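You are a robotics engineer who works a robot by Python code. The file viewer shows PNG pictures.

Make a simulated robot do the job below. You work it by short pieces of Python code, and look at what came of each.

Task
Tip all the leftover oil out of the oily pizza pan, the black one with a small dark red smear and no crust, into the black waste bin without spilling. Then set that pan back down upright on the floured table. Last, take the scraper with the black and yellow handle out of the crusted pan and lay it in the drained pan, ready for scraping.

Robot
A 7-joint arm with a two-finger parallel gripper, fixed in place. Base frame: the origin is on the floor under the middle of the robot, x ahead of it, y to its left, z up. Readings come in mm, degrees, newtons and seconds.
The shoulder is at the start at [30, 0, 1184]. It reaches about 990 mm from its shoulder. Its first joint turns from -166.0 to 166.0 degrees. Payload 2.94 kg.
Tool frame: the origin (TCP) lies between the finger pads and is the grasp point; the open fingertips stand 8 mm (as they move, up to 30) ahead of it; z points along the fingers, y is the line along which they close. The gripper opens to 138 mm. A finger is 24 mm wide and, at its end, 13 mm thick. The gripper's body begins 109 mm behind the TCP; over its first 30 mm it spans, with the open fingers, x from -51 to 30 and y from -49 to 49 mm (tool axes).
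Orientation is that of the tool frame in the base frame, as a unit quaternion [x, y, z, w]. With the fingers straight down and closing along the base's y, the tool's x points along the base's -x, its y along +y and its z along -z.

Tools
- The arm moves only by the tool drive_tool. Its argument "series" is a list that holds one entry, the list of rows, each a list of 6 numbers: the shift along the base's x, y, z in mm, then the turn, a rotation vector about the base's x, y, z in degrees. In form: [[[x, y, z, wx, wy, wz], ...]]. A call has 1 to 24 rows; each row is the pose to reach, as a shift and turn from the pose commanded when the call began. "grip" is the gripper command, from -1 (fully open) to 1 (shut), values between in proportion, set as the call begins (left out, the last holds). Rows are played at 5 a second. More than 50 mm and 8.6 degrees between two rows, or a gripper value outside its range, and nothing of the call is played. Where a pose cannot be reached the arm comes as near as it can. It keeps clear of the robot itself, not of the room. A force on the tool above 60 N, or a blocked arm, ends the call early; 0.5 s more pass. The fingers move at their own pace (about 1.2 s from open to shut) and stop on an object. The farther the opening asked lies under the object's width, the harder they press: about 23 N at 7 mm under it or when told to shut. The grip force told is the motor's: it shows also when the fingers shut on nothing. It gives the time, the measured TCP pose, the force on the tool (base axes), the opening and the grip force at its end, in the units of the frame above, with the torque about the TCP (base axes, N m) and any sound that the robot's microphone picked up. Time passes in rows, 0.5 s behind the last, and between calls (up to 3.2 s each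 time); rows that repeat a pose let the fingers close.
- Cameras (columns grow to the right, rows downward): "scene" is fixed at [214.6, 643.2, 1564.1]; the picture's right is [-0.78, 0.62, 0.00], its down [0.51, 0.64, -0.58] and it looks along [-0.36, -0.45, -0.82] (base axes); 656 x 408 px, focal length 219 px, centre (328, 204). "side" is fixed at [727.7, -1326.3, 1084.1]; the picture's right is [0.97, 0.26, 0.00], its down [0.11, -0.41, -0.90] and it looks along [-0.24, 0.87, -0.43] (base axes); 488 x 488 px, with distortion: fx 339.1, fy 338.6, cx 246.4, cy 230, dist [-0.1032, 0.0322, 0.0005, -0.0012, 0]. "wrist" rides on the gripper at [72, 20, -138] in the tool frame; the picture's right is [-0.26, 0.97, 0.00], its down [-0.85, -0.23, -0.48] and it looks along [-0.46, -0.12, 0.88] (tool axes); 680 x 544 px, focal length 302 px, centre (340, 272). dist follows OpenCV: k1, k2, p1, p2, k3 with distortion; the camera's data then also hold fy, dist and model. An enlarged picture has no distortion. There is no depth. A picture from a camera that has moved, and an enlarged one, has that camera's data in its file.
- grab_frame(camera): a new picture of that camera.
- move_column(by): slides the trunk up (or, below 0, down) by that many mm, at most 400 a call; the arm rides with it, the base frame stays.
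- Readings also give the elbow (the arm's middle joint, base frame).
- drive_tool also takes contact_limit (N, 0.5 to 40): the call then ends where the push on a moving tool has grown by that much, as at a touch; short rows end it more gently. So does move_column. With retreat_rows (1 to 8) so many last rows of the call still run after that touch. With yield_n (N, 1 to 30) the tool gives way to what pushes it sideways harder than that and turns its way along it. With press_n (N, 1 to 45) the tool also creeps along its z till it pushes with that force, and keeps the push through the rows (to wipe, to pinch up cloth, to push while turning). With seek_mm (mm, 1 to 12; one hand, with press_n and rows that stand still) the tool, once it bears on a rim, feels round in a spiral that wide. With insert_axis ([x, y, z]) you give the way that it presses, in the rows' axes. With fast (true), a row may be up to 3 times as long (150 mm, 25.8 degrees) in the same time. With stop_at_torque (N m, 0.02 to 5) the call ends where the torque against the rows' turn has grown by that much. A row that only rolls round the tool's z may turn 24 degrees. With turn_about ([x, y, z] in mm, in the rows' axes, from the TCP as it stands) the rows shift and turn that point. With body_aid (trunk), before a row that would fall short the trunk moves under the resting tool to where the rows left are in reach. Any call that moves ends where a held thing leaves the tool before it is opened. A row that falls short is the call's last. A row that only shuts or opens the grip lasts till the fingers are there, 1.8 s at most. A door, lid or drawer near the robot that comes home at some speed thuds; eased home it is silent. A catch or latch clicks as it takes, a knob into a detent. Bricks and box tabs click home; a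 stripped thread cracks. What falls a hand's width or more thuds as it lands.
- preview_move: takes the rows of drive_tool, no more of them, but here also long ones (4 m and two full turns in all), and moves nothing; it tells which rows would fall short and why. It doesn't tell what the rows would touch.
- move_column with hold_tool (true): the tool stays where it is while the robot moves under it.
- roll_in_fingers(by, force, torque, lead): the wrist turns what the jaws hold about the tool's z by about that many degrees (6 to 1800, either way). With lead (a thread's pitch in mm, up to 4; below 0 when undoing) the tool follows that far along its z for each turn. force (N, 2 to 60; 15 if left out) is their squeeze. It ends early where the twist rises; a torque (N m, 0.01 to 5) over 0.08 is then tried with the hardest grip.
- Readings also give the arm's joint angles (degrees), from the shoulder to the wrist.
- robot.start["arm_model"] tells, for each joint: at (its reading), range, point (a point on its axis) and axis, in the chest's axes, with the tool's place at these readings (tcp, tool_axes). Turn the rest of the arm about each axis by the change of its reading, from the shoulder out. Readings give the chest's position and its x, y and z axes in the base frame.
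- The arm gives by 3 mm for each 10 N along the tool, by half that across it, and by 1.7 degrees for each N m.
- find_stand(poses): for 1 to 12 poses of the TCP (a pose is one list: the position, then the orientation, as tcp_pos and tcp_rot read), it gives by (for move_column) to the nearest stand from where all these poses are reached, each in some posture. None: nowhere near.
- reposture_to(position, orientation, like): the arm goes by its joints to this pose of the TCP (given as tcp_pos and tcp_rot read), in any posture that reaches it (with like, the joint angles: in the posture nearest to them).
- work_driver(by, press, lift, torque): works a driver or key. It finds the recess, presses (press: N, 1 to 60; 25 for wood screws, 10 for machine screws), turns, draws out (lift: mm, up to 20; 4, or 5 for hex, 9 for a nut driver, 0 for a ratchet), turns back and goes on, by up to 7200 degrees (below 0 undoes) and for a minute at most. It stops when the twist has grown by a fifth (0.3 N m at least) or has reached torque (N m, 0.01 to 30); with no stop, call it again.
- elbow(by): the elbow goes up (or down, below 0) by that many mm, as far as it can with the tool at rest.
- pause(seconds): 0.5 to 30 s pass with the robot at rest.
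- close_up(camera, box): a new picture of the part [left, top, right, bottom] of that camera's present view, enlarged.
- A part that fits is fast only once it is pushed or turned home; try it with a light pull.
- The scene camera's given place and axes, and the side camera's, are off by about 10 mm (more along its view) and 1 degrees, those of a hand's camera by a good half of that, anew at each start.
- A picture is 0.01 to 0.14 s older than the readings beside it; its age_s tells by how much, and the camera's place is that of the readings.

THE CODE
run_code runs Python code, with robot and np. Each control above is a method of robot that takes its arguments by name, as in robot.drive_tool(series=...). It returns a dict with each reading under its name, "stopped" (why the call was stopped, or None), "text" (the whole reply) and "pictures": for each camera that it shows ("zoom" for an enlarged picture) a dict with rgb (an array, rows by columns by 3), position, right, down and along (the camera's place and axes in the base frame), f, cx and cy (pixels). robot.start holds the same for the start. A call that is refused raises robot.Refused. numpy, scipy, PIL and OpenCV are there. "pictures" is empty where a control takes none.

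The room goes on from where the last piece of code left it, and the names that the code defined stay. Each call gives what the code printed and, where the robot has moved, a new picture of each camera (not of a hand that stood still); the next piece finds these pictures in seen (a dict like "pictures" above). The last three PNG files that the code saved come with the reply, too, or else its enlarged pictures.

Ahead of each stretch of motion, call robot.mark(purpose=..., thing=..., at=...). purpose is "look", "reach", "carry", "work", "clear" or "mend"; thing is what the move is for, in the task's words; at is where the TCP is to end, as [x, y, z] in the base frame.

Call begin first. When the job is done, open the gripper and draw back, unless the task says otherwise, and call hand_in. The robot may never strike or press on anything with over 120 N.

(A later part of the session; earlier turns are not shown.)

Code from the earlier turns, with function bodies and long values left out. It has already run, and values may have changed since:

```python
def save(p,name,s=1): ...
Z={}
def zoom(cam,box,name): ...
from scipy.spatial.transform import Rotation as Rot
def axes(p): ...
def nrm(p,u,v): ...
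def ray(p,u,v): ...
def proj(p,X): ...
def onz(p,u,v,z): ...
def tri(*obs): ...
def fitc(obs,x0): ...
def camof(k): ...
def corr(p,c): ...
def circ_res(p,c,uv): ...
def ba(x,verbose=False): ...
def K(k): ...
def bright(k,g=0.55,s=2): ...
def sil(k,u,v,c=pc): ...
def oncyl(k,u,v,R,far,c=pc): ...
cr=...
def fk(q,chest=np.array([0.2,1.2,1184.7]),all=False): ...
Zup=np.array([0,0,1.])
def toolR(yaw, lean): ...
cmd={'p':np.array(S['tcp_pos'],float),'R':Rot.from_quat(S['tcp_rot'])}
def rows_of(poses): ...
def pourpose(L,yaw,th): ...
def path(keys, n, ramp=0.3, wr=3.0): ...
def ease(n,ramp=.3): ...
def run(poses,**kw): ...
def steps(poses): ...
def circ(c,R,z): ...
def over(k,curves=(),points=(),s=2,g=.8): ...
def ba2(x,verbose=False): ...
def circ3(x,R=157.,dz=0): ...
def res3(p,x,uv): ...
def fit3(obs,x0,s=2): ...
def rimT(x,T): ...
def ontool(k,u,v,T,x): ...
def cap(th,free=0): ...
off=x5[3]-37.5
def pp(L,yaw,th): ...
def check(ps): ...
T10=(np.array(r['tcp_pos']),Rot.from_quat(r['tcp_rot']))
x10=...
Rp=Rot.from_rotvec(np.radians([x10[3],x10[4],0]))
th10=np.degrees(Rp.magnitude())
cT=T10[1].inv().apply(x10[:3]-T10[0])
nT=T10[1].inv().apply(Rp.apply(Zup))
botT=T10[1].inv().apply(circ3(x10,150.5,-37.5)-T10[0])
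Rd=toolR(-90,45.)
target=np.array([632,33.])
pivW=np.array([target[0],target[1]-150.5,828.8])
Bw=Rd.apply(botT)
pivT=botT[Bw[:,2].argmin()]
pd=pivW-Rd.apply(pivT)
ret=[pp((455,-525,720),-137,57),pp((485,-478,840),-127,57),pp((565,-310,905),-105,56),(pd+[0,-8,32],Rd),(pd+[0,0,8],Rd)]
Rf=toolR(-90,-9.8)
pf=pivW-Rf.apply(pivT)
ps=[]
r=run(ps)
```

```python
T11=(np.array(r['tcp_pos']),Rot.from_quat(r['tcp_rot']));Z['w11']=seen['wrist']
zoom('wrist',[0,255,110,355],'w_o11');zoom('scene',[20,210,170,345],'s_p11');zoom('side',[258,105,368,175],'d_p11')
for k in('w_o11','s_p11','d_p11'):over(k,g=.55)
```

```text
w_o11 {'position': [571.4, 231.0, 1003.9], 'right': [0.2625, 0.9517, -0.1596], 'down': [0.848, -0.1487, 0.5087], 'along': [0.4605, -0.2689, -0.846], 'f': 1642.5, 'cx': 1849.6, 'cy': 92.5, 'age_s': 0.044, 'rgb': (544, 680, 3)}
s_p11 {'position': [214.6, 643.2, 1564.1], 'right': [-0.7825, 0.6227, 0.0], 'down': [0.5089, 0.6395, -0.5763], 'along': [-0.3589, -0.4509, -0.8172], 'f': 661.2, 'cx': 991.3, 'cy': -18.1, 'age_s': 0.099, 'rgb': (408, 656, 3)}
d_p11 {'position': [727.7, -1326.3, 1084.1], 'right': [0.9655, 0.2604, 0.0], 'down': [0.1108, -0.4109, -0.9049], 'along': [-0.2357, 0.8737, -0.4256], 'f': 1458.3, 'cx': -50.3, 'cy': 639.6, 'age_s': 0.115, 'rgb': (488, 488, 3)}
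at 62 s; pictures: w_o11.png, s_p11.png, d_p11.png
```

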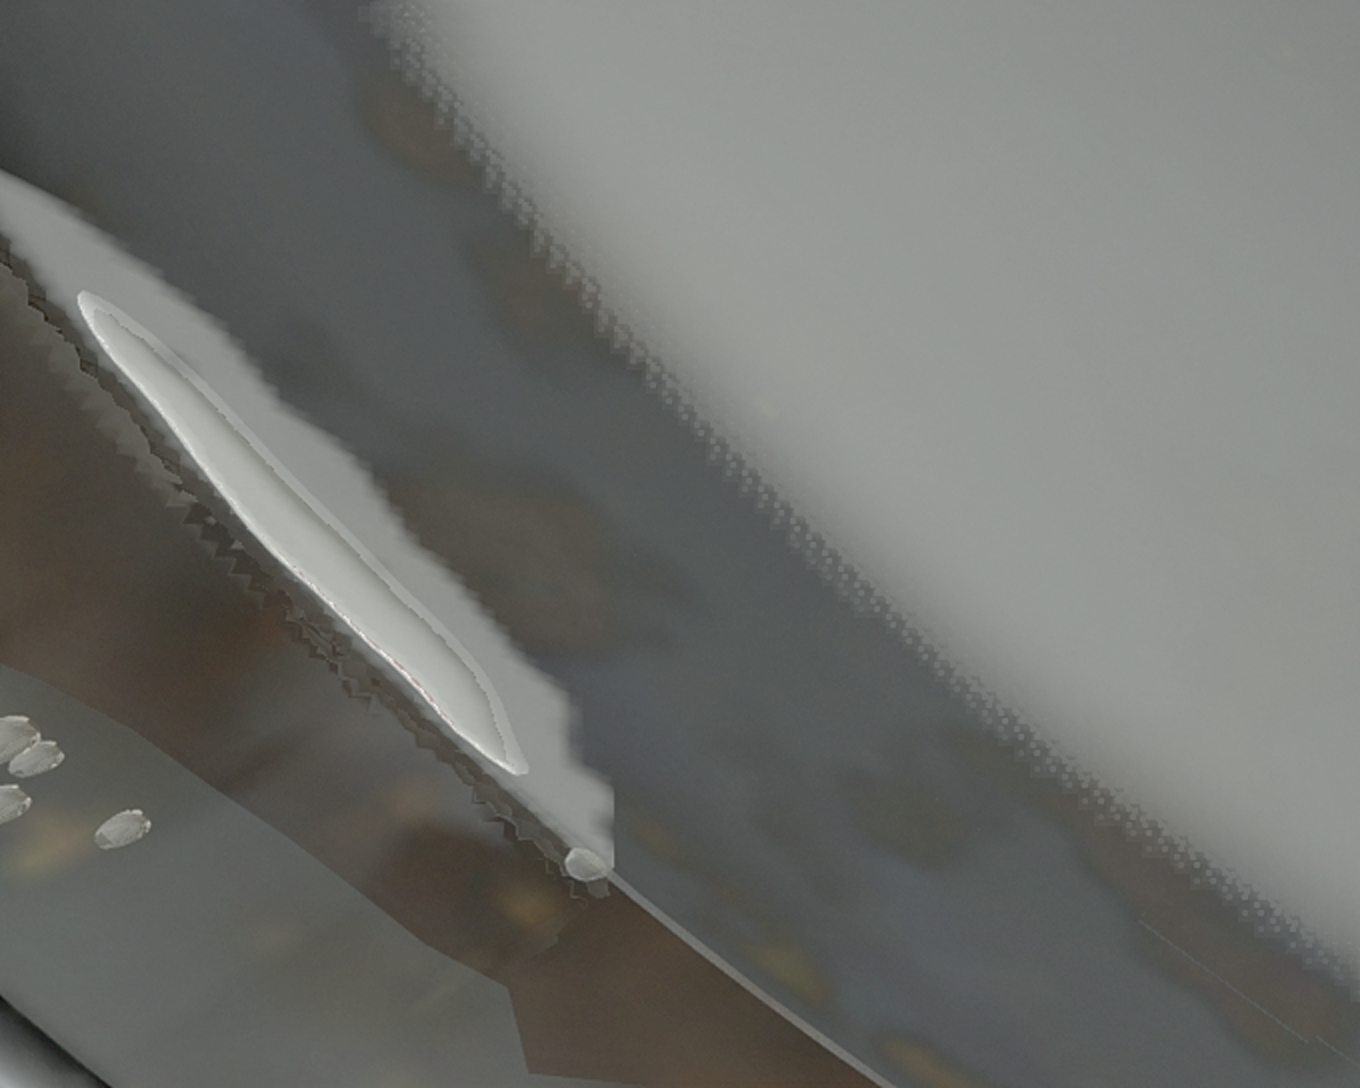

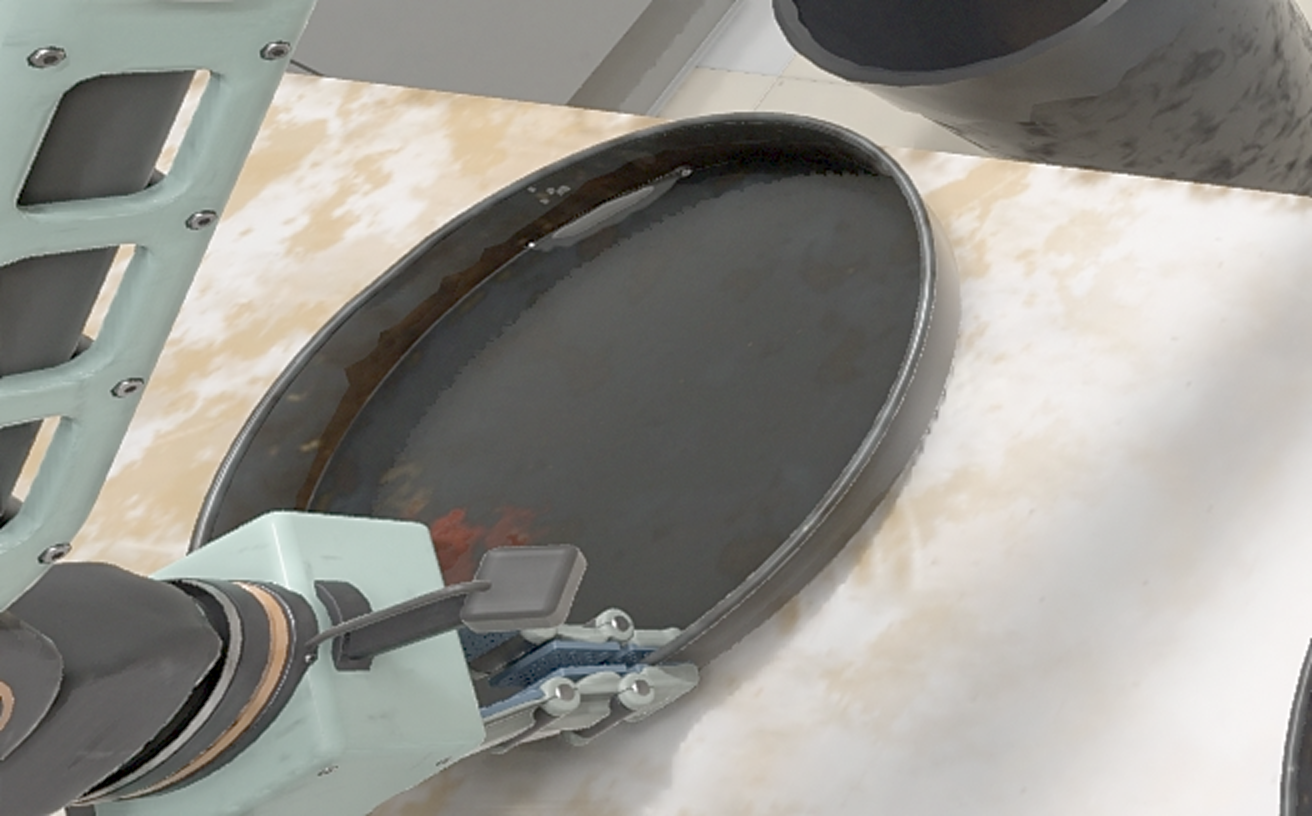

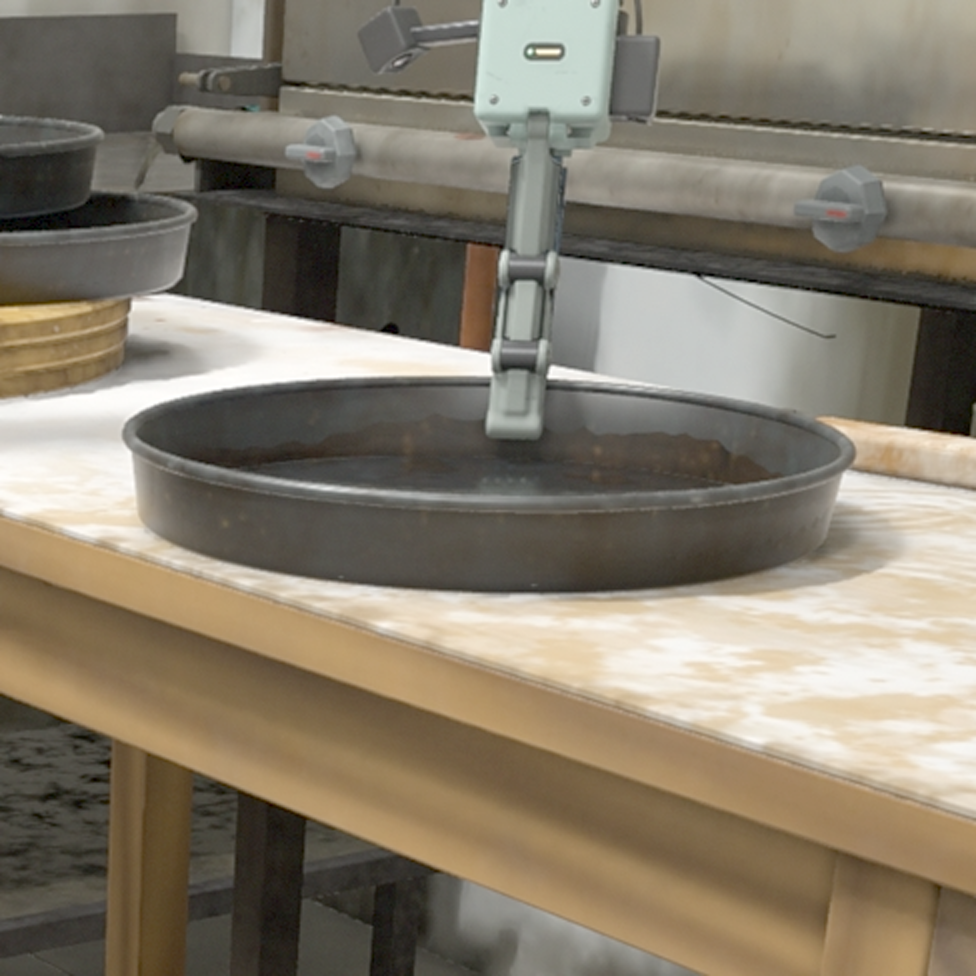

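```python
x11=fit3({'d_p11':[(122,436),(180,399),(300,381),(460,376),(640,385),(800,414),(857,453)],'s_p11':[(191,550),(245,425),(350,305),(500,190),(650,127),(750,112),(850,129),(905,175)]},[632,33,867,0,0])
s2,d2=K('s_scr2'),K('d_scr2');SP={}
for n,a,b in [('tip',(775,274),(467,424)),('bn',(951,190),(320,378)),('bf',(964,222),(338,373)),('hole',(1013,188),(281,358)),('cn',(640,264),(532,466)),('cf',(672,382),(594,450))]:
    SP[n],e=tri((s2,a[0]/2,a[1]/2),(d2,b[0]/2,b[1]/2));print(n,SP[n],e)
xc=fit3(cr,[200,531,952,0,0],1)
e1,e2=[onz(s2,u/2,v/2,xc[2]-35) for u,v in((215,233),(291,756))];print(e1.round(1),e2.round(1),np.linalg.norm(e1-e2))
ax=(SP['bn']+SP['bf'])/2-SP['tip'];print(ax/np.linalg.norm(ax));ax2=SP['hole']-(e1+e2)/2;print(ax2/np.linalg.norm(ax2),np.degrees(np.arctan2(ax2[1],ax2[0])),np.degrees(np.arctan2(*(e2-e1)[1::-1])))
def scrR(az,sl):
    a=np.array([np.cos(np.radians(az))*np.cos(np.radians(sl)),np.sin(np.radians(az))*np.cos(np.radians(sl)),np.sin(np.radians(sl))]);n=np.array([np.sin(np.radians(az)),-np.cos(np.radians(az)),0]);return Rot.from_matrix(np.c_[a,n,np.cross(a,n)])
Rs=scrR(158.3,14);O=SP['tip']
def onsc(k,u,v,dz):
    o,d=ray(K(k),u/2,v/2);o=Rs.inv().apply(o-O);d=Rs.inv().apply(d);return (o+d*(dz-o[2])/d[2]).round(1)
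for u,v in[(636,256),(684,259),(745,235),(822,194),(955,138),(1022,123),(1048,137),(1080,210),(1069,241),(1008,273),(865,319),(775,338),(715,363),(675,392)]:print(onsc('s_scr2',u,v,9),end=' ')
print();print(Rs.inv().apply(e1-O).round(1),Rs.inv().apply(e2-O).round(1))
for u,v,y in[(528,465,-15),(525,537,-15),(228,368,-13),(228,424,-13)]:
    o,d=ray(d2,u/2,v/2);o=Rs.inv().apply(o-O);d=Rs.inv().apply(d);print((o+d*(y-o[1])/d[1]).round(1))
```

```text
pan [6.373e+02 3.220e+01 8.665e+02 6.000e-01 1.000e-01] rms 0.56 lowest 827.5
tip [135.7 621.7 966.1] [1.0, 1.0]
bn [ 88.  636.  976.8] [0.7, 0.7]
bf [ 90.9 643.3 977.7] [0.6, 0.6]
hole [ 74.7 645.2 981.2] [1.8, 1.8]
cn [161.5 597.8 957.1] [1.0, 1.0]
cf [172.  623.4 959.7] [1.0, 1.0]
pan [2.053e+02 5.284e+02 9.485e+02 1.700e+00 7.000e-01] rms 1.6 lowest 906.2
[250.8 514.6 913.5] [297.7 625.6 913.5] 120.52391682350516
[-0.9095616   0.35300823  0.21927809]
[-0.89200153  0.33562704  0.30279985] 159.380545515237 67.10143981444044
[-36.7 -14.8   9. ] [-24.3 -10.3   9. ] [ -6.5 -10.7   9. ] [ 16.8 -13.7   9. ] [ 55.7 -15.5   9. ] [ 74.  -13.5   9. ] [79.1 -8.3  9. ] [79.9  9.8  9. ] [74.2 15.5  9. ] [56.4 17.6  9. ] [17.2 16.6  9. ] [-6.9 13.8  9. ] [-24.   14.6   9. ] [-36.3  17.7   9. ] 
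[-154.9  -56.9   15.6] [-157.3   63.5   15. ]
[-33.1 -15.    0.6]
[-36.2 -15.   19. ]
[ 77.9 -13.    6. ]
[ 75.  -13.   20.5]
at 62 s; pictures: none, as the robot has not moved
```

```python
sg=O+Rs.apply([-15,1.7,-13]);spre=sg-Rs.apply([0,0,55]);print(sg,spre)
p1=cmd['p']+[0,0,-1.5];R1=cmd['R']
keys=[(p1-R1.apply([0,0,65]),R1),(np.array([520,360,1040.]),toolR(-97,-6)),(np.array([260,565,1065.]),scrR(161,11)),(spre,Rs)]
pv=robot.preview_move(series=[rows_of(keys+[(sg,Rs)])])['text'];print(pv);assert 'every row' in pv
robot.mark(purpose='carry',thing='drained pizza pan',at=p1.round(0).tolist())
r=run([(p1,R1)])
robot.mark(purpose='clear',thing='drained pizza pan',at=p1.round(0).tolist())
r=run([(p1,R1)],grip=0.28)
assert r['gripper_width']>40
ps=path(keys,21,.25);print(steps(ps),[p.round(0).tolist() for p,_ in ps])
robot.mark(purpose='reach',thing='scraper with the black and yellow handle',at=sg.round(0).tolist())
r=run(ps)
```

```text
[152.77367761 616.73522202 975.08501601] [ 165.13644082  611.81548102 1028.45128095]
every row is in reach
t: 62.3
tcp_pos: [644.9, 187.1, 870.0]
tcp_rot: [-0.001, 0.996, -0.085, 0.0]
ft_force: [-0.2, -0.5, -4.3]
wrist_torque: [0.49, -0.01, 0.03]
gripper_width: 4.3
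grasp_force: 21.4
joint angles: [-20.6, 66.2, 0.6, 56.3, -11.1, 61.4, 26.4]
elbow: [353.2, 120.4, 1294.7]
joints allow a turn about the tool's z of: [170.0, -220.0]
trunk travel left (down, up): [-405.0, 49.0]
chest position: [0.1, 0.6, 1183.5]
chest axes: [[1.0, 0.0, -0.0005], [0.0, 1.0, -0.0001], [0.0005, 0.0001, 1.0]]
err [ 2.2 -1.8  1.6] [0.04 0.01 0.11]
t: 64.3
tcp_pos: [644.0, 187.9, 868.2]
tcp_rot: [-0.001, 0.996, -0.088, 0.001]
ft_force: [-0.1, 0.0, -0.8]
mean force: [0.11, 0.01, -0.52]
wrist_torque: [0.02, 0.01, 0.0]
gripper_width: 50.0
grasp_force: 0.0
joint angles: [-20.8, 66.4, 0.4, 56.4, -11.2, 61.2, 26.7]
elbow: [350.9, 121.3, 1298.6]
joints allow a turn about the tool's z of: [170.0, -220.0]
trunk travel left (down, up): [-405.0, 49.0]
chest position: [0.0, -0.1, 1183.3]
chest axes: [[1.0, 0.0, -0.0001], [0.0, 1.0, 0.0], [0.0001, 0.0, 1.0]]
err [ 1.3 -1.  -0.2] [-0.3  -0.1   0.12]
[(7.1, 0.0), (20.7, 0.0), (29.1, 0.0), (28.7, 0.2), (38.6, 1.0), (47.1, 1.6), (50.6, 1.9), (48.9, 2.0), (42.1, 1.7), (41.0, 1.9), (42.6, 2.2), (43.6, 2.5), (44.1, 2.6), (44.1, 2.6), (43.5, 2.5), (42.4, 2.2), (40.0, 1.7), (36.9, 1.4), (30.3, 1.0), (19.5, 0.6), (6.6, 0.2)] [[643.0, 189.0, 875.0], [643.0, 192.0, 896.0], [643.0, 197.0, 925.0], [640.0, 209.0, 950.0], [625.0, 233.0, 977.0], [601.0, 266.0, 1001.0], [571.0, 302.0, 1020.0], [541.0, 338.0, 1034.0], [512.0, 368.0, 1042.0], [483.0, 396.0, 1047.0], [452.0, 425.0, 1052.0], [419.0, 453.0, 1056.0], [384.0, 480.0, 1059.0], [349.0, 507.0, 1062.0], [313.0, 531.0, 1064.0], [278.0, 554.0, 1065.0], [243.0, 575.0, 1063.0], [212.0, 591.0, 1052.0], [187.0, 602.0, 1040.0], [171.0, 609.0, 1031.0], [165.0, 612.0, 1028.0]]
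Traceback (most recent call last):
  File "code37", line 13, in <module>
    r=run(ps)
  File "code13", line 16, in run
    r=robot.drive_tool(series=[rows_of(poses)],**kw);LOG.append(r)
Refused: row 7 steps farther than a row can; nothing moved
at 64 s; pictures: scene, wrist, side
```

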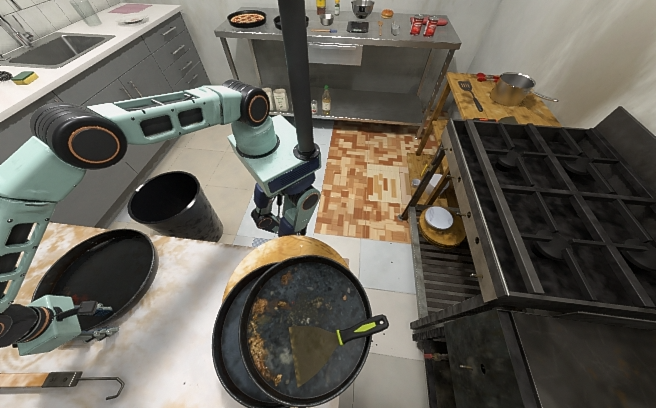

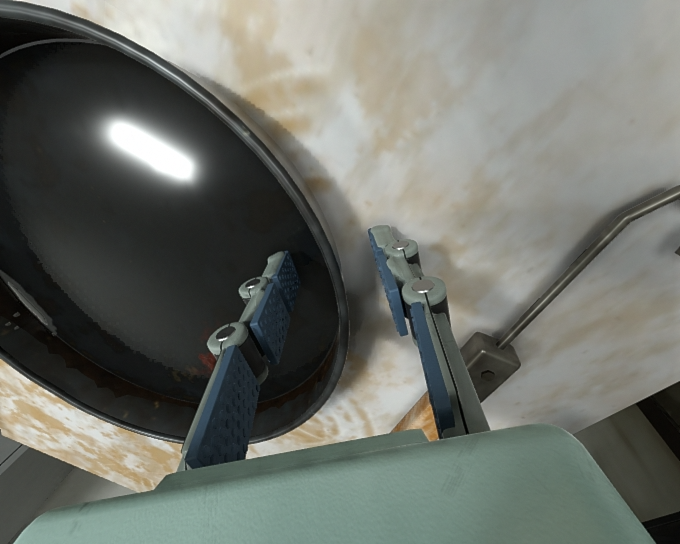

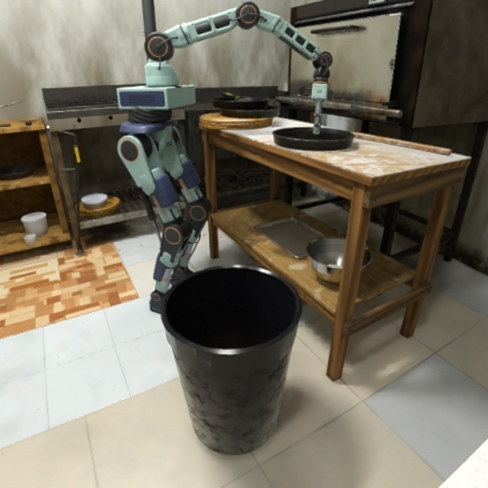

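```python
ps=path(keys,22,.25);print(max(steps(ps)))
robot.mark(purpose='reach',thing='scraper with the black and yellow handle',at=sg.round(0).tolist())
r=run(ps)
T12=(np.array(r['tcp_pos']),Rot.from_quat(r['tcp_rot']))
zoom('wrist',[200,100,460,380],'w_s12');zoom('side',[205,65,265,115],'d_s12')
tp=[T12[0]+T12[1].apply([a*12,b*25,30]) for a in(-1,1) for b in(-1,1)]
for k in('w_s12','d_s12'):over(k,[],list(SP.values())+tp+[e1,e2],g=.75)
```

```text
(47.9, 1.8)
t: 69.2
tcp_pos: [165.7, 611.6, 1029.7]
tcp_rot: [0.188, 0.975, 0.024, -0.117]
ft_force: [0.1, 1.1, 0.6]
wrist_torque: [0.02, -0.03, -0.01]
gripper_width: 50.0
grasp_force: 0.0
joint angles: [-65.6, 47.1, 10.7, 67.6, 6.6, 64.7, 91.9]
elbow: [139.8, 265.7, 1405.0]
joints allow a turn about the tool's z of: [90.0, -300.0]
trunk travel left (down, up): [-405.0, 49.0]
chest position: [0.7, -0.3, 1184.1]
chest axes: [[1.0, 0.0, 0.0], [0.0, 1.0, 0.0001], [0.0, -0.0001, 1.0]]
err [ 0.6 -0.2  1.2] [ 0.04 -0.32 -0.15]
w_s12 {'position': [139.7, 644.2, 1181.5], 'right': [0.5935, 0.8025, -0.0608], 'down': [0.786, -0.5618, 0.2579], 'along': [0.1728, -0.2009, -0.9643], 'f': 586.6, 'cx': 359.4, 'cy': 334.2, 'age_s': 0.023, 'rgb': (544, 680, 3)}
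d_s12 {'position': [727.7, -1326.3, 1084.1], 'right': [0.9655, 0.2604, 0.0], 'down': [0.1108, -0.4109, -0.9049], 'along': [-0.2357, 0.8737, -0.4256], 'f': 2686.9, 'cx': 335.6, 'cy': 1377.8, 'age_s': 0.094, 'rgb': (488, 488, 3)}
at 69 s; pictures: scene, wrist, side, w_s12.png, d_s12.png
```

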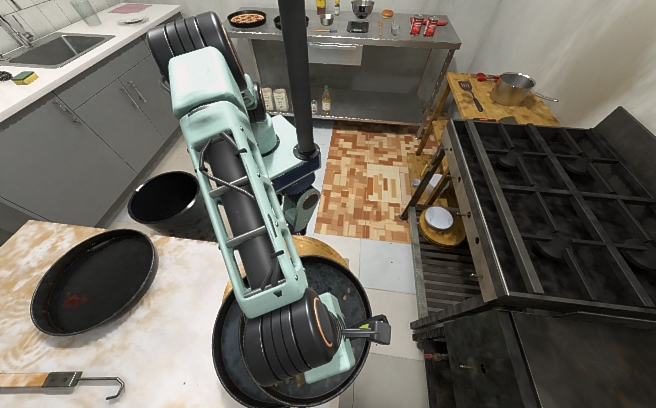

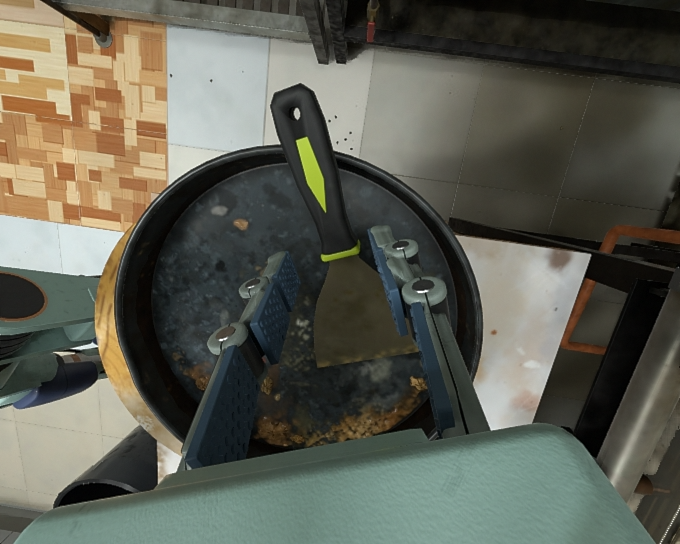

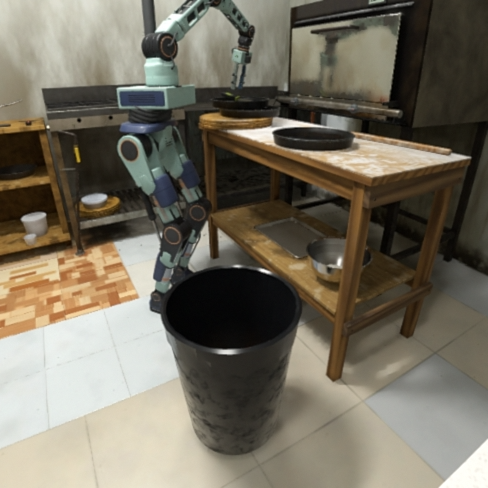

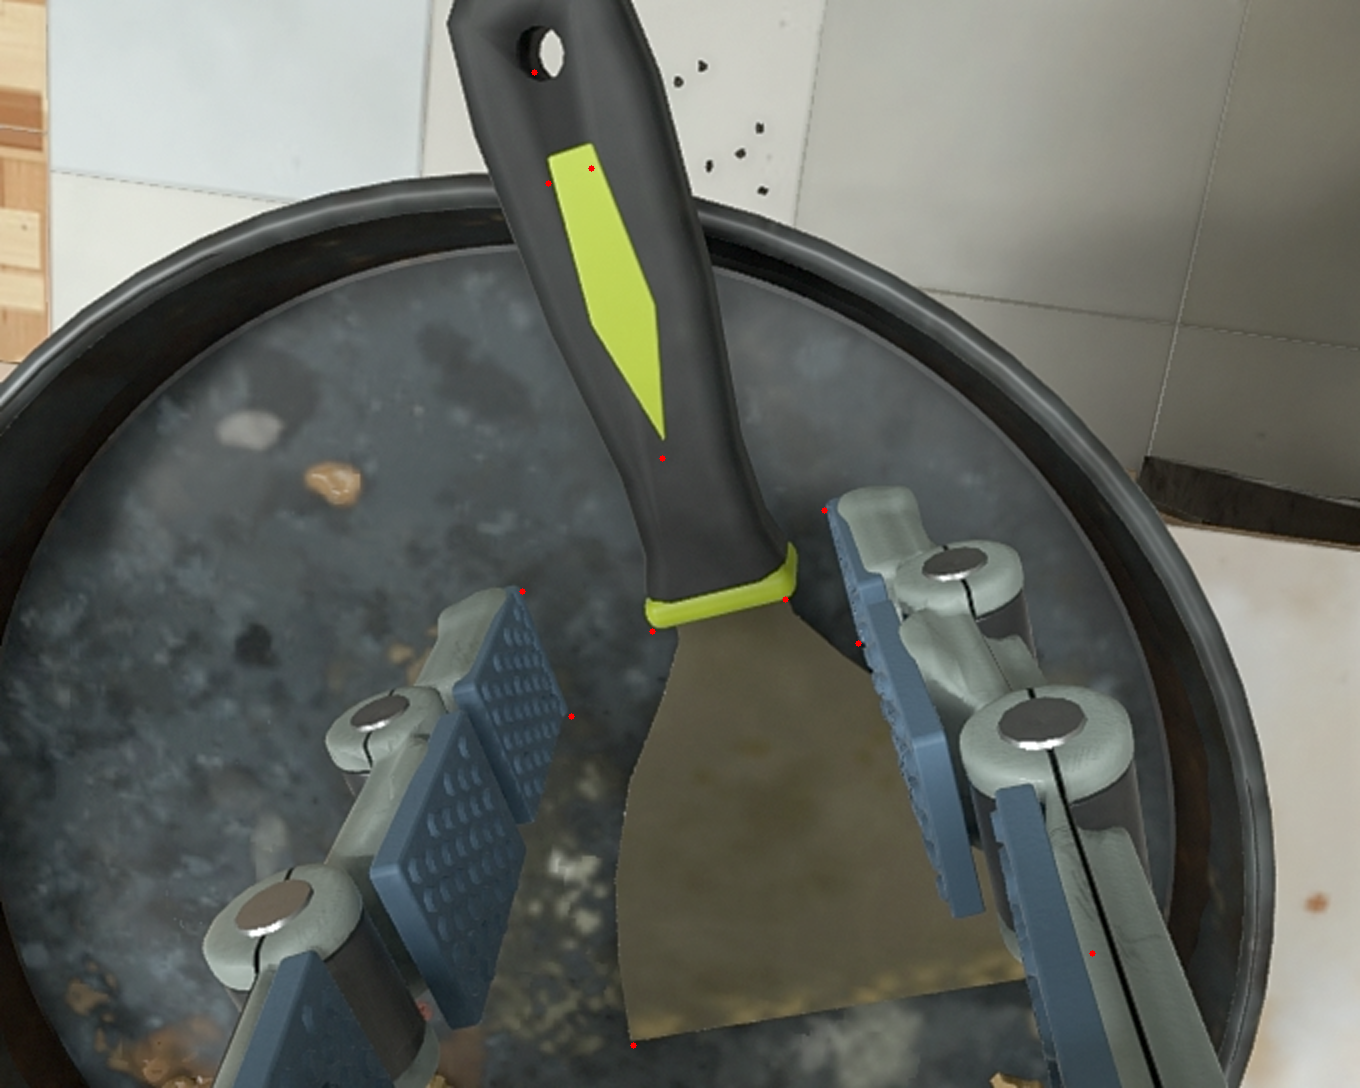

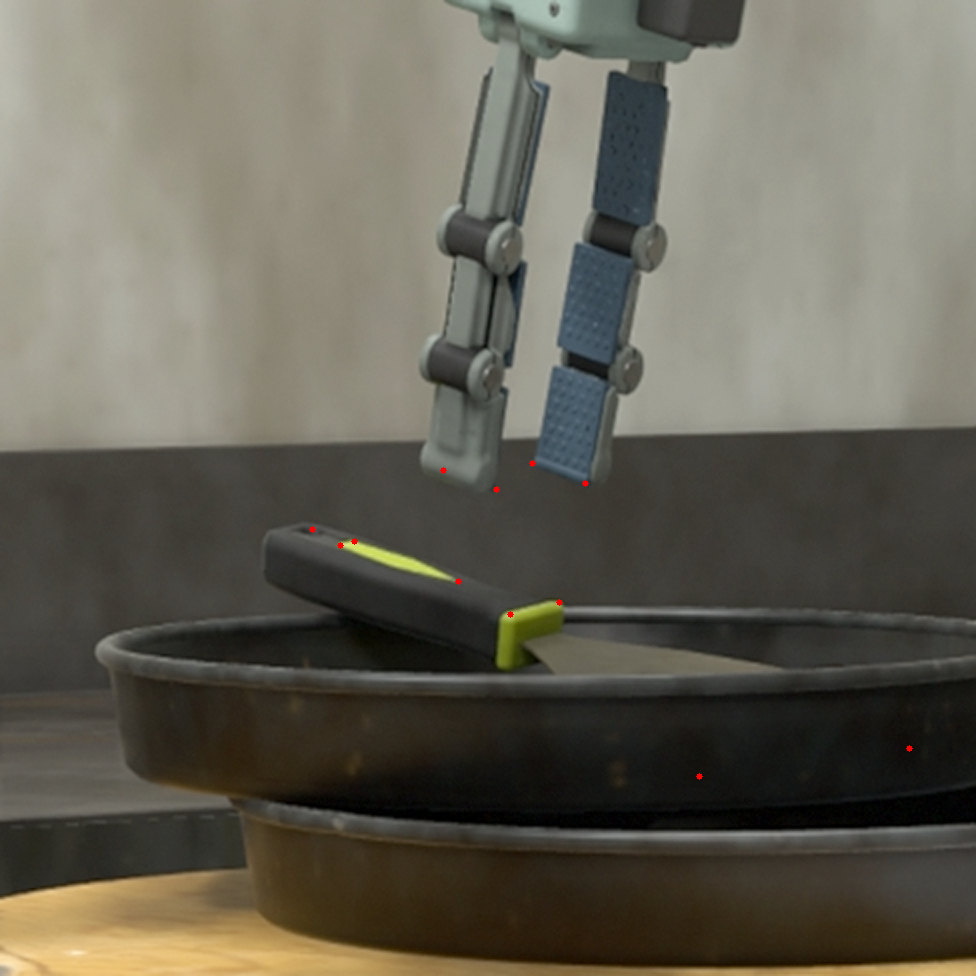

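```python
sg=O+Rs.apply([-12.5,2.6,-12.5])
robot.mark(purpose='reach',thing='scraper with the black and yellow handle',at=sg.round(0).tolist())
r=run(path([(sg,Rs)],5,.4))
if not r['stopped'] and np.linalg.norm(r['ft_force'])<4:
    r=run([(sg,Rs)],grip=1)
T13=(np.array(r['tcp_pos']),Rot.from_quat(r['tcp_rot']))
zoom('side',[205,70,265,120],'d_s13');over('d_s13',g=.7)
```

```text
t: 70.6
tcp_pos: [152.8, 616.6, 975.9]
tcp_rot: [0.188, 0.975, 0.024, -0.117]
ft_force: [-0.2, -0.7, 0.2]
wrist_torque: [0.02, 0.0, -0.03]
gripper_width: 50.0
grasp_force: 0.1
joint angles: [-67.0, 51.4, 10.5, 69.0, 6.5, 58.9, 92.0]
elbow: [142.5, 283.3, 1382.2]
joints allow a turn about the tool's z of: [90.0, -300.0]
trunk travel left (down, up): [-405.0, 49.0]
chest position: [0.7, -0.3, 1184.1]
chest axes: [[1.0, 0.0, 0.0], [0.0, 1.0, 0.0001], [0.0, -0.0001, 1.0]]
err [ 2.1 -1.9  0.7] [ 0.04 -0.32 -0.15]
t: 71.3
tcp_pos: [152.9, 616.5, 976.1]
tcp_rot: [0.188, 0.975, 0.024, -0.117]
ft_force: [0.7, 0.6, -0.1]
mean force: [0.25, -0.11, 0.06]
wrist_torque: [0.06, 0.0, 0.0]
gripper_width: 30.7
grasp_force: 22.8
joint angles: [-67.0, 51.3, 10.5, 69.1, 6.5, 58.8, 92.0]
elbow: [141.6, 279.8, 1383.0]
joints allow a turn about the tool's z of: [90.0, -300.0]
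trunk travel left (down, up): [-405.0, 49.0]
chest position: [0.7, -0.2, 1184.1]
chest axes: [[1.0, 0.0, 0.0], [0.0, 1.0, 0.0], [0.0, 0.0, 1.0]]
err [ 2.2 -2.   0.9] [ 0.04 -0.32 -0.15]
d_s13 {'position': [727.7, -1326.3, 1084.1], 'right': [0.9655, 0.2604, 0.0], 'down': [0.1108, -0.4109, -0.9049], 'along': [-0.2357, 0.8737, -0.4256], 'f': 2695.0, 'cx': 335.9, 'cy': 1339.3, 'age_s': 0.104, 'rgb': (488, 488, 3)}
at 71 s; pictures: scene, wrist, side, d_s13.png
```

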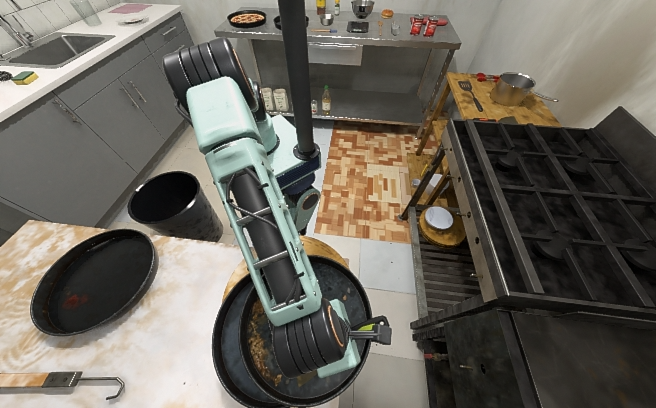

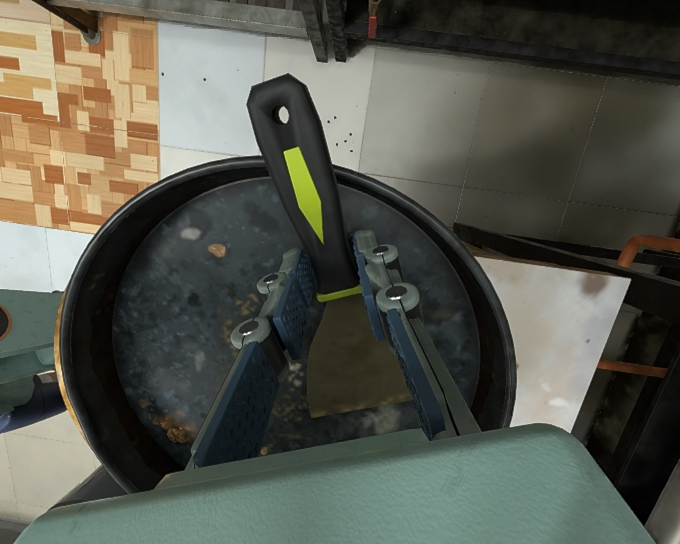

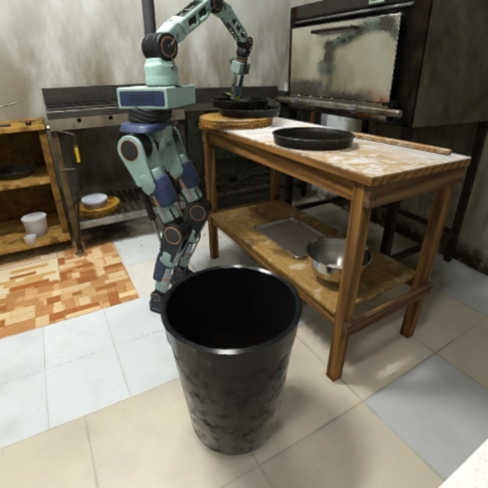

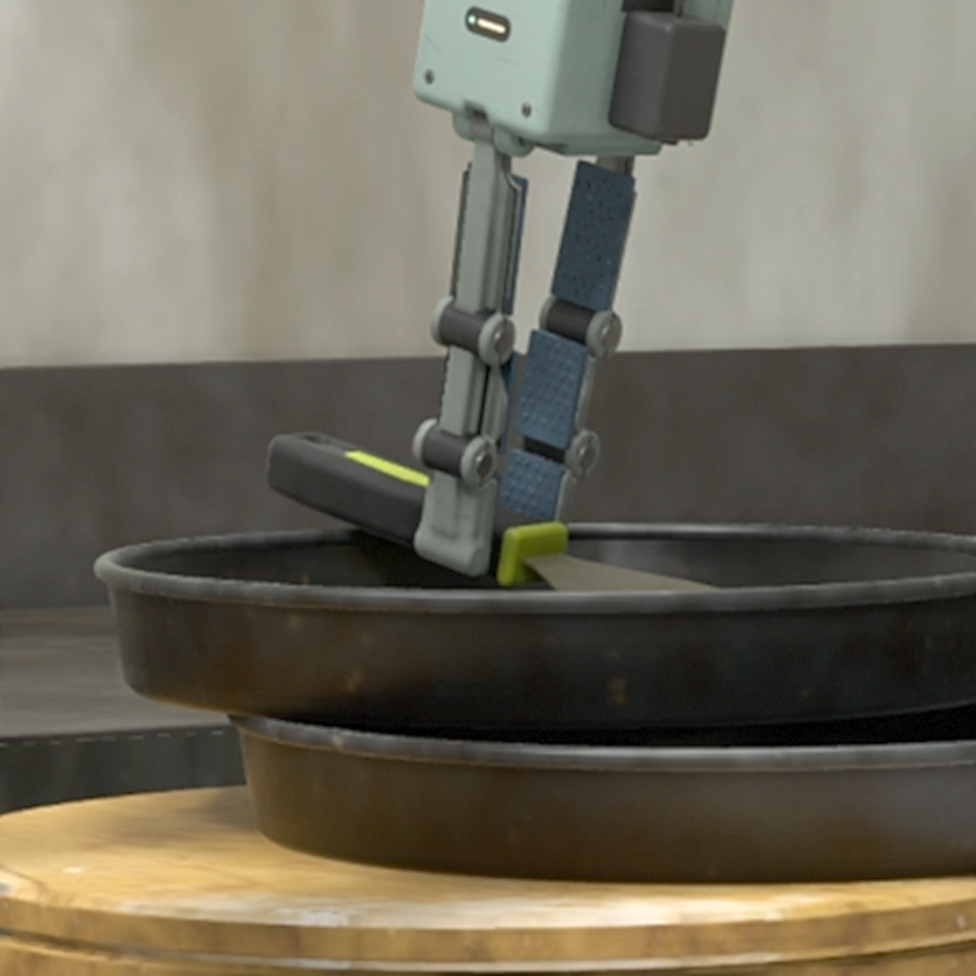

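```python
zoom('scene',[20,210,170,345],'s_p13');over('s_p13',[circ3(x11,159.5)],g=.6)
Rl=scrR(150,2.5);pcn=x11[:2];a=Rl.apply([1,0,0]);pl=np.r_[pcn+30*a[:2],865.]
keys=[(sg+[6,-3,65],scrR(158,12)),(np.array([330,480,1060.]),scrR(156,5)),(np.array([510,250,1010.]),scrR(153,2.5)),(pl+[-8,18,75],Rl),(pl+[0,0,22],Rl)]
ps=path(keys,24,.22);print(steps(ps))
for p,R in ps:print(p.round(0),(p+R.apply([-141,0,26])).round(0),(p+R.apply([95,0,33])).round(0))
pv=robot.preview_move(series=[rows_of(ps)])['text'];print(pv);assert 'every row' in pv and max(steps(ps))[0]<50
robot.mark(purpose='carry',thing='scraper with the black and yellow handle',at=pl.round(0).tolist())
r=run(ps)
```

```text
s_p13 {'position': [214.6, 643.2, 1564.1], 'right': [-0.7825, 0.6227, 0.0], 'down': [0.5089, 0.6395, -0.5763], 'along': [-0.3589, -0.4509, -0.8172], 'f': 661.2, 'cx': 991.3, 'cy': -18.1, 'age_s': 0.088, 'rgb': (408, 656, 3)}
[(7.7, 0.2), (23.3, 0.6), (29.0, 0.9), (14.0, 1.2), (31.1, 1.5), (46.4, 1.6), (53.3, 1.5), (52.1, 1.2), (43.9, 0.8), (41.9, 0.7), (42.7, 0.6), (43.2, 0.6), (43.5, 0.6), (43.3, 0.5), (42.7, 0.5), (42.3, 0.5), (46.4, 0.7), (48.1, 0.8), (45.8, 0.7), (38.8, 0.5), (28.2, 0.1), (27.2, 0.0), (20.5, 0.0), (7.0, 0.0)]
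[151. 618. 983.] [272. 570. 924.] [ 58. 656. 974.]
[ 152.  618. 1006.] [274. 569. 949.] [ 59. 655. 996.]
[ 155.  616. 1035.] [278. 567. 979.] [  62.  654. 1023.]
[ 164.  611. 1045.] [287. 561. 992.] [  72.  649. 1031.]
[ 189.  594. 1051.] [ 313.  542. 1001.] [  97.  632. 1034.]
[ 226.  566. 1055.] [ 351.  513. 1010.] [ 135.  605. 1036.]
[ 268.  534. 1058.] [ 394.  479. 1016.] [ 178.  573. 1036.]
[ 308.  500. 1060.] [ 434.  445. 1020.] [ 219.  540. 1036.]
[ 340.  470. 1060.] [ 466.  414. 1022.] [ 251.  510. 1035.]
[ 369.  440. 1057.] [ 495.  382. 1021.] [ 280.  480. 1031.]
[ 396.  408. 1052.] [ 522.  349. 1017.] [ 309.  449. 1025.]
[ 423.  375. 1045.] [ 549.  315. 1010.] [ 336.  416. 1017.]
[ 449.  341. 1036.] [ 575.  280. 1002.] [ 362.  383. 1008.]
[ 473.  306. 1026.] [599. 245. 993.] [387. 349. 998.]
[ 496.  272. 1016.] [621. 209. 984.] [410. 315. 987.]
[ 518.  237. 1006.] [642. 173. 974.] [432. 281. 978.]
[540. 197. 997.] [663. 131. 965.] [455. 242. 968.]
[561. 155. 986.] [684.  88. 954.] [476. 201. 957.]
[580. 116. 972.] [702.  47. 940.] [496. 163. 944.]
[595.  84. 956.] [716.  14. 924.] [511. 132. 927.]
[604.  64. 938.] [725.  -6. 906.] [520. 112. 909.]
[609.  54. 914.] [730. -16. 881.] [525. 102. 885.]
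[611.  49. 894.] [732. -21. 862.] [527.  97. 865.]
[611.  47. 887.] [732. -23. 855.] [528.  95. 858.]
every row is in reach
Traceback (most recent call last):
  File "code40", line 7, in <module>
    pv=robot.preview_move(series=[rows_of(ps)])['text'];print(pv);assert 'every row' in pv and max(steps(ps))[0]<50
                                                                         ^^^^^^^^^^^^^^^^^^^^^^^^^^^^^^^^^^^^^^^^^^
AssertionError
at 71 s; pictures: scene, wrist, side, s_p13.png
```

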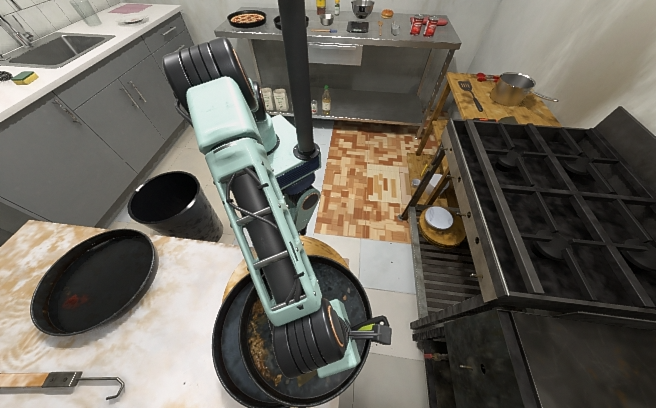

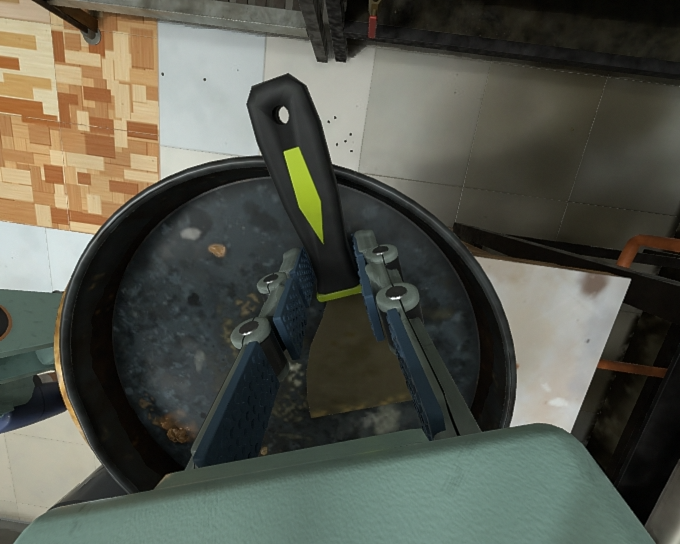

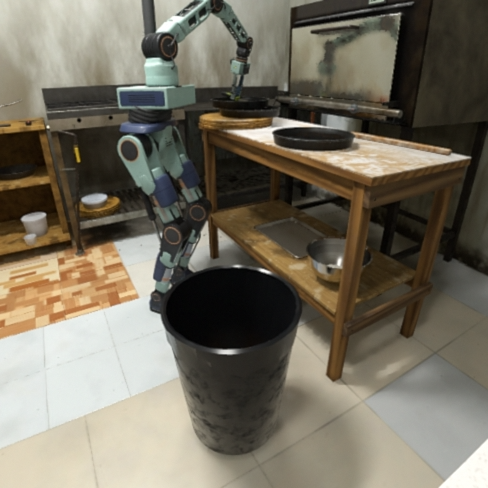

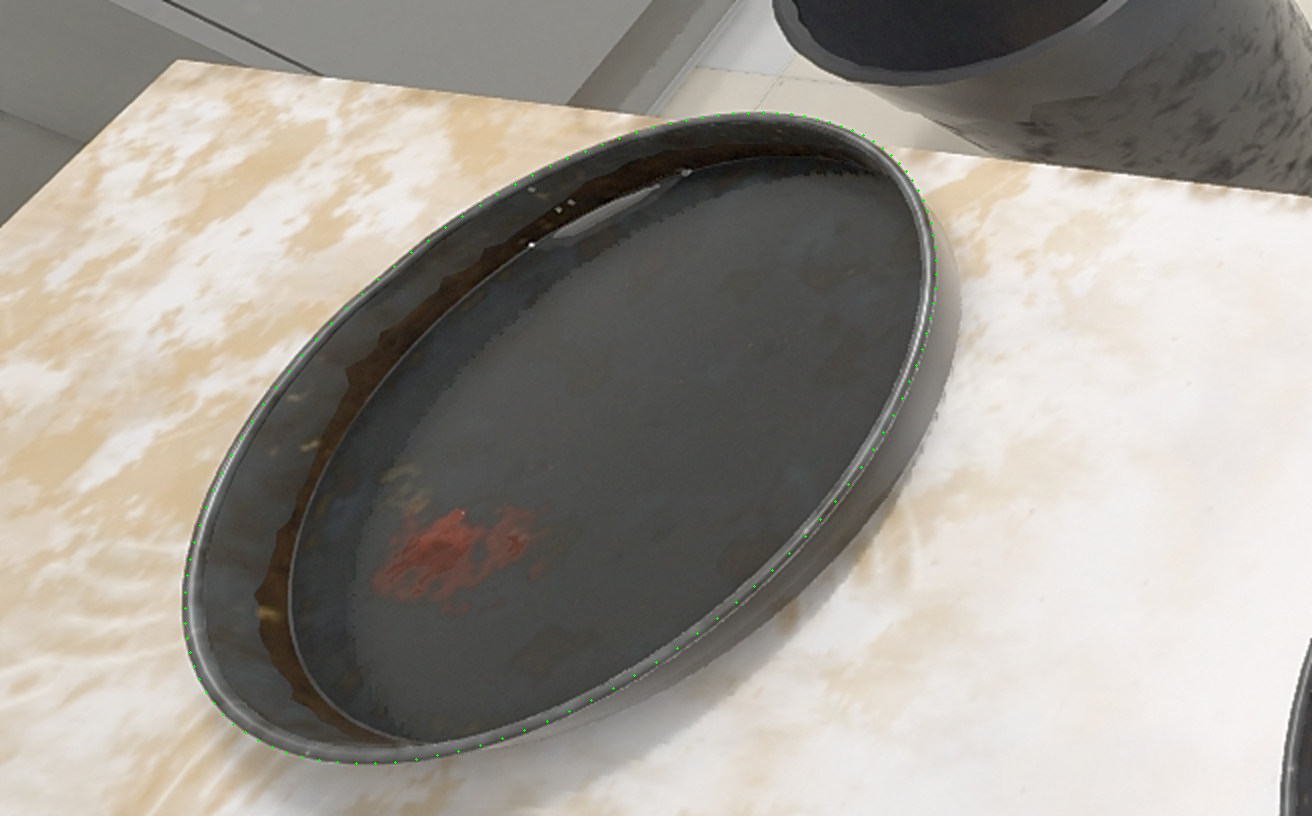

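```python
def path2(keys,n,ramp=.25):
    d=[(cmd['p'],cmd['R'])]+path(keys,600,.01);s=np.r_[0,np.cumsum([np.linalg.norm(b[0]-a[0]) for a,b in zip(d,d[1:])])]
    out=[d[min(np.searchsorted(s,u*s[-1]),len(d)-1)] for u in ease(n,ramp)];out[-1]=d[-1];return out
keys=[(sg+[10,-6,52],scrR(158,11.5)),(sg+[55,-38,78],scrR(157.5,8)),(np.array([335,475,1058.]),scrR(156,4)),(np.array([510,250,1010.]),scrR(153,2.5)),(pl+[-8,18,72],Rl),(pl+[0,0,12],Rl)]
ps=path2(keys,24,.25);print(steps(ps))
pv=robot.preview_move(series=[rows_of(ps)])['text'];print(pv);assert 'every row' in pv and max(steps(ps))[0]<50
robot.mark(purpose='carry',thing='scraper with the black and yellow handle',at=pl.round(0).tolist())
r=run(ps)
```

```text
[(6.6, 0.2), (16.4, 0.6), (26.9, 1.4), (33.4, 2.2), (40.4, 1.9), (43.7, 1.5), (43.8, 1.2), (43.7, 0.9), (43.8, 0.6), (44.1, 0.6), (43.4, 0.5), (43.8, 0.5), (43.9, 0.5), (43.6, 0.5), (42.9, 0.5), (43.8, 0.6), (45.1, 0.7), (42.4, 0.7), (44.3, 0.7), (40.1, 0.5), (34.1, 0.1), (25.7, 0.0), (17.8, 0.0), (4.5, 0.0)]
every row is in reach
t: 76.4
tcp_pos: [612.6, 46.8, 877.7]
tcp_rot: [0.258, 0.966, 0.006, -0.018]
ft_force: [0.0, 0.1, -1.3]
wrist_torque: [0.01, -0.02, 0.03]
gripper_width: 30.7
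grasp_force: 23.1
joint angles: [-5.5, 54.7, -2.5, 78.4, 4.3, 48.7, 30.9]
elbow: [341.9, 27.3, 1364.9]
joints allow a turn about the tool's z of: [170.0, -240.0]
trunk travel left (down, up): [-405.0, 49.0]
chest position: [0.9, -0.2, 1184.1]
chest axes: [[1.0, 0.0, -0.0003], [0.0, 1.0, 0.0], [0.0003, 0.0, 1.0]]
err [ 1.3 -0.3  0.7] [-0.05 -0.35  0.09]
at 76 s; pictures: scene, wrist, side
```

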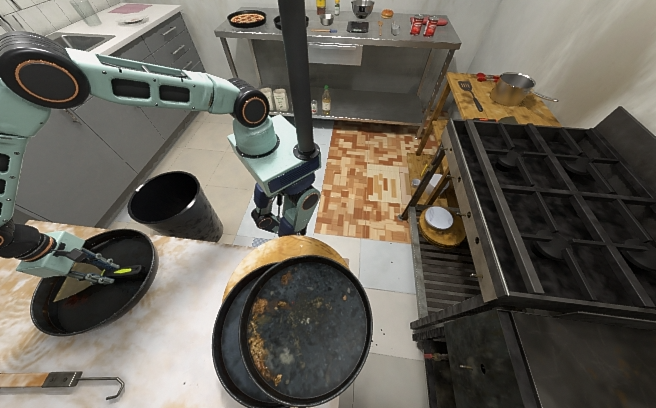

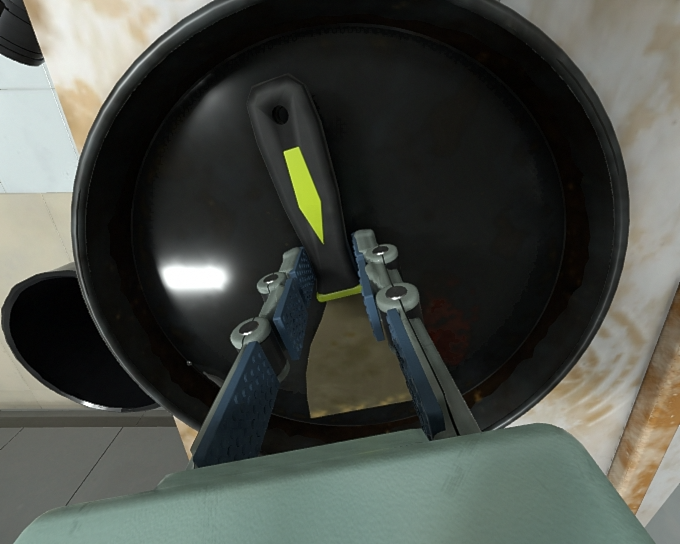

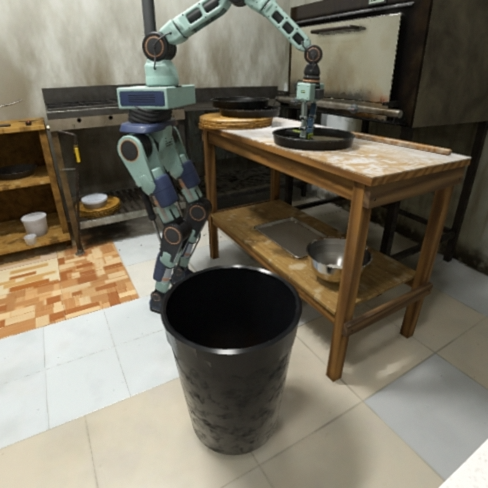

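```python
robot.mark(purpose='carry',thing='scraper with the black and yellow handle',at=pl.round(0).tolist())
p0=cmd['p'].copy()
r=run([(p0+[0,0,-d],Rl) for d in(3,6,8,10,11.5,13,14.5,16,17.5)],contact_limit=3)
```

```text
t: 78.7
tcp_pos: [612.9, 46.2, 864.7]
tcp_rot: [0.258, 0.966, 0.006, -0.018]
ft_force: [1.4, -0.6, 0.4]
wrist_torque: [-0.01, 0.03, 0.03]
gripper_width: 29.9
grasp_force: 23.3
joint angles: [-5.5, 56.3, -2.4, 78.0, 4.4, 47.5, 30.9]
elbow: [347.0, 30.3, 1352.2]
joints allow a turn about the tool's z of: [170.0, -240.0]
trunk travel left (down, up): [-405.0, 49.0]
chest position: [0.7, -0.2, 1184.1]
chest axes: [[1.0, 0.0, 0.0], [0.0, 1.0, 0.0], [0.0, 0.0, 1.0]]
stopped in row 9: the force on the tool changed by as much as was asked; the commanded pose now lies on the row's line, as far along as the tool got
err [ 1.6 -0.9  5.2] [-0.05 -0.35  0.09]
at 79 s; pictures: scene, wrist, side
```

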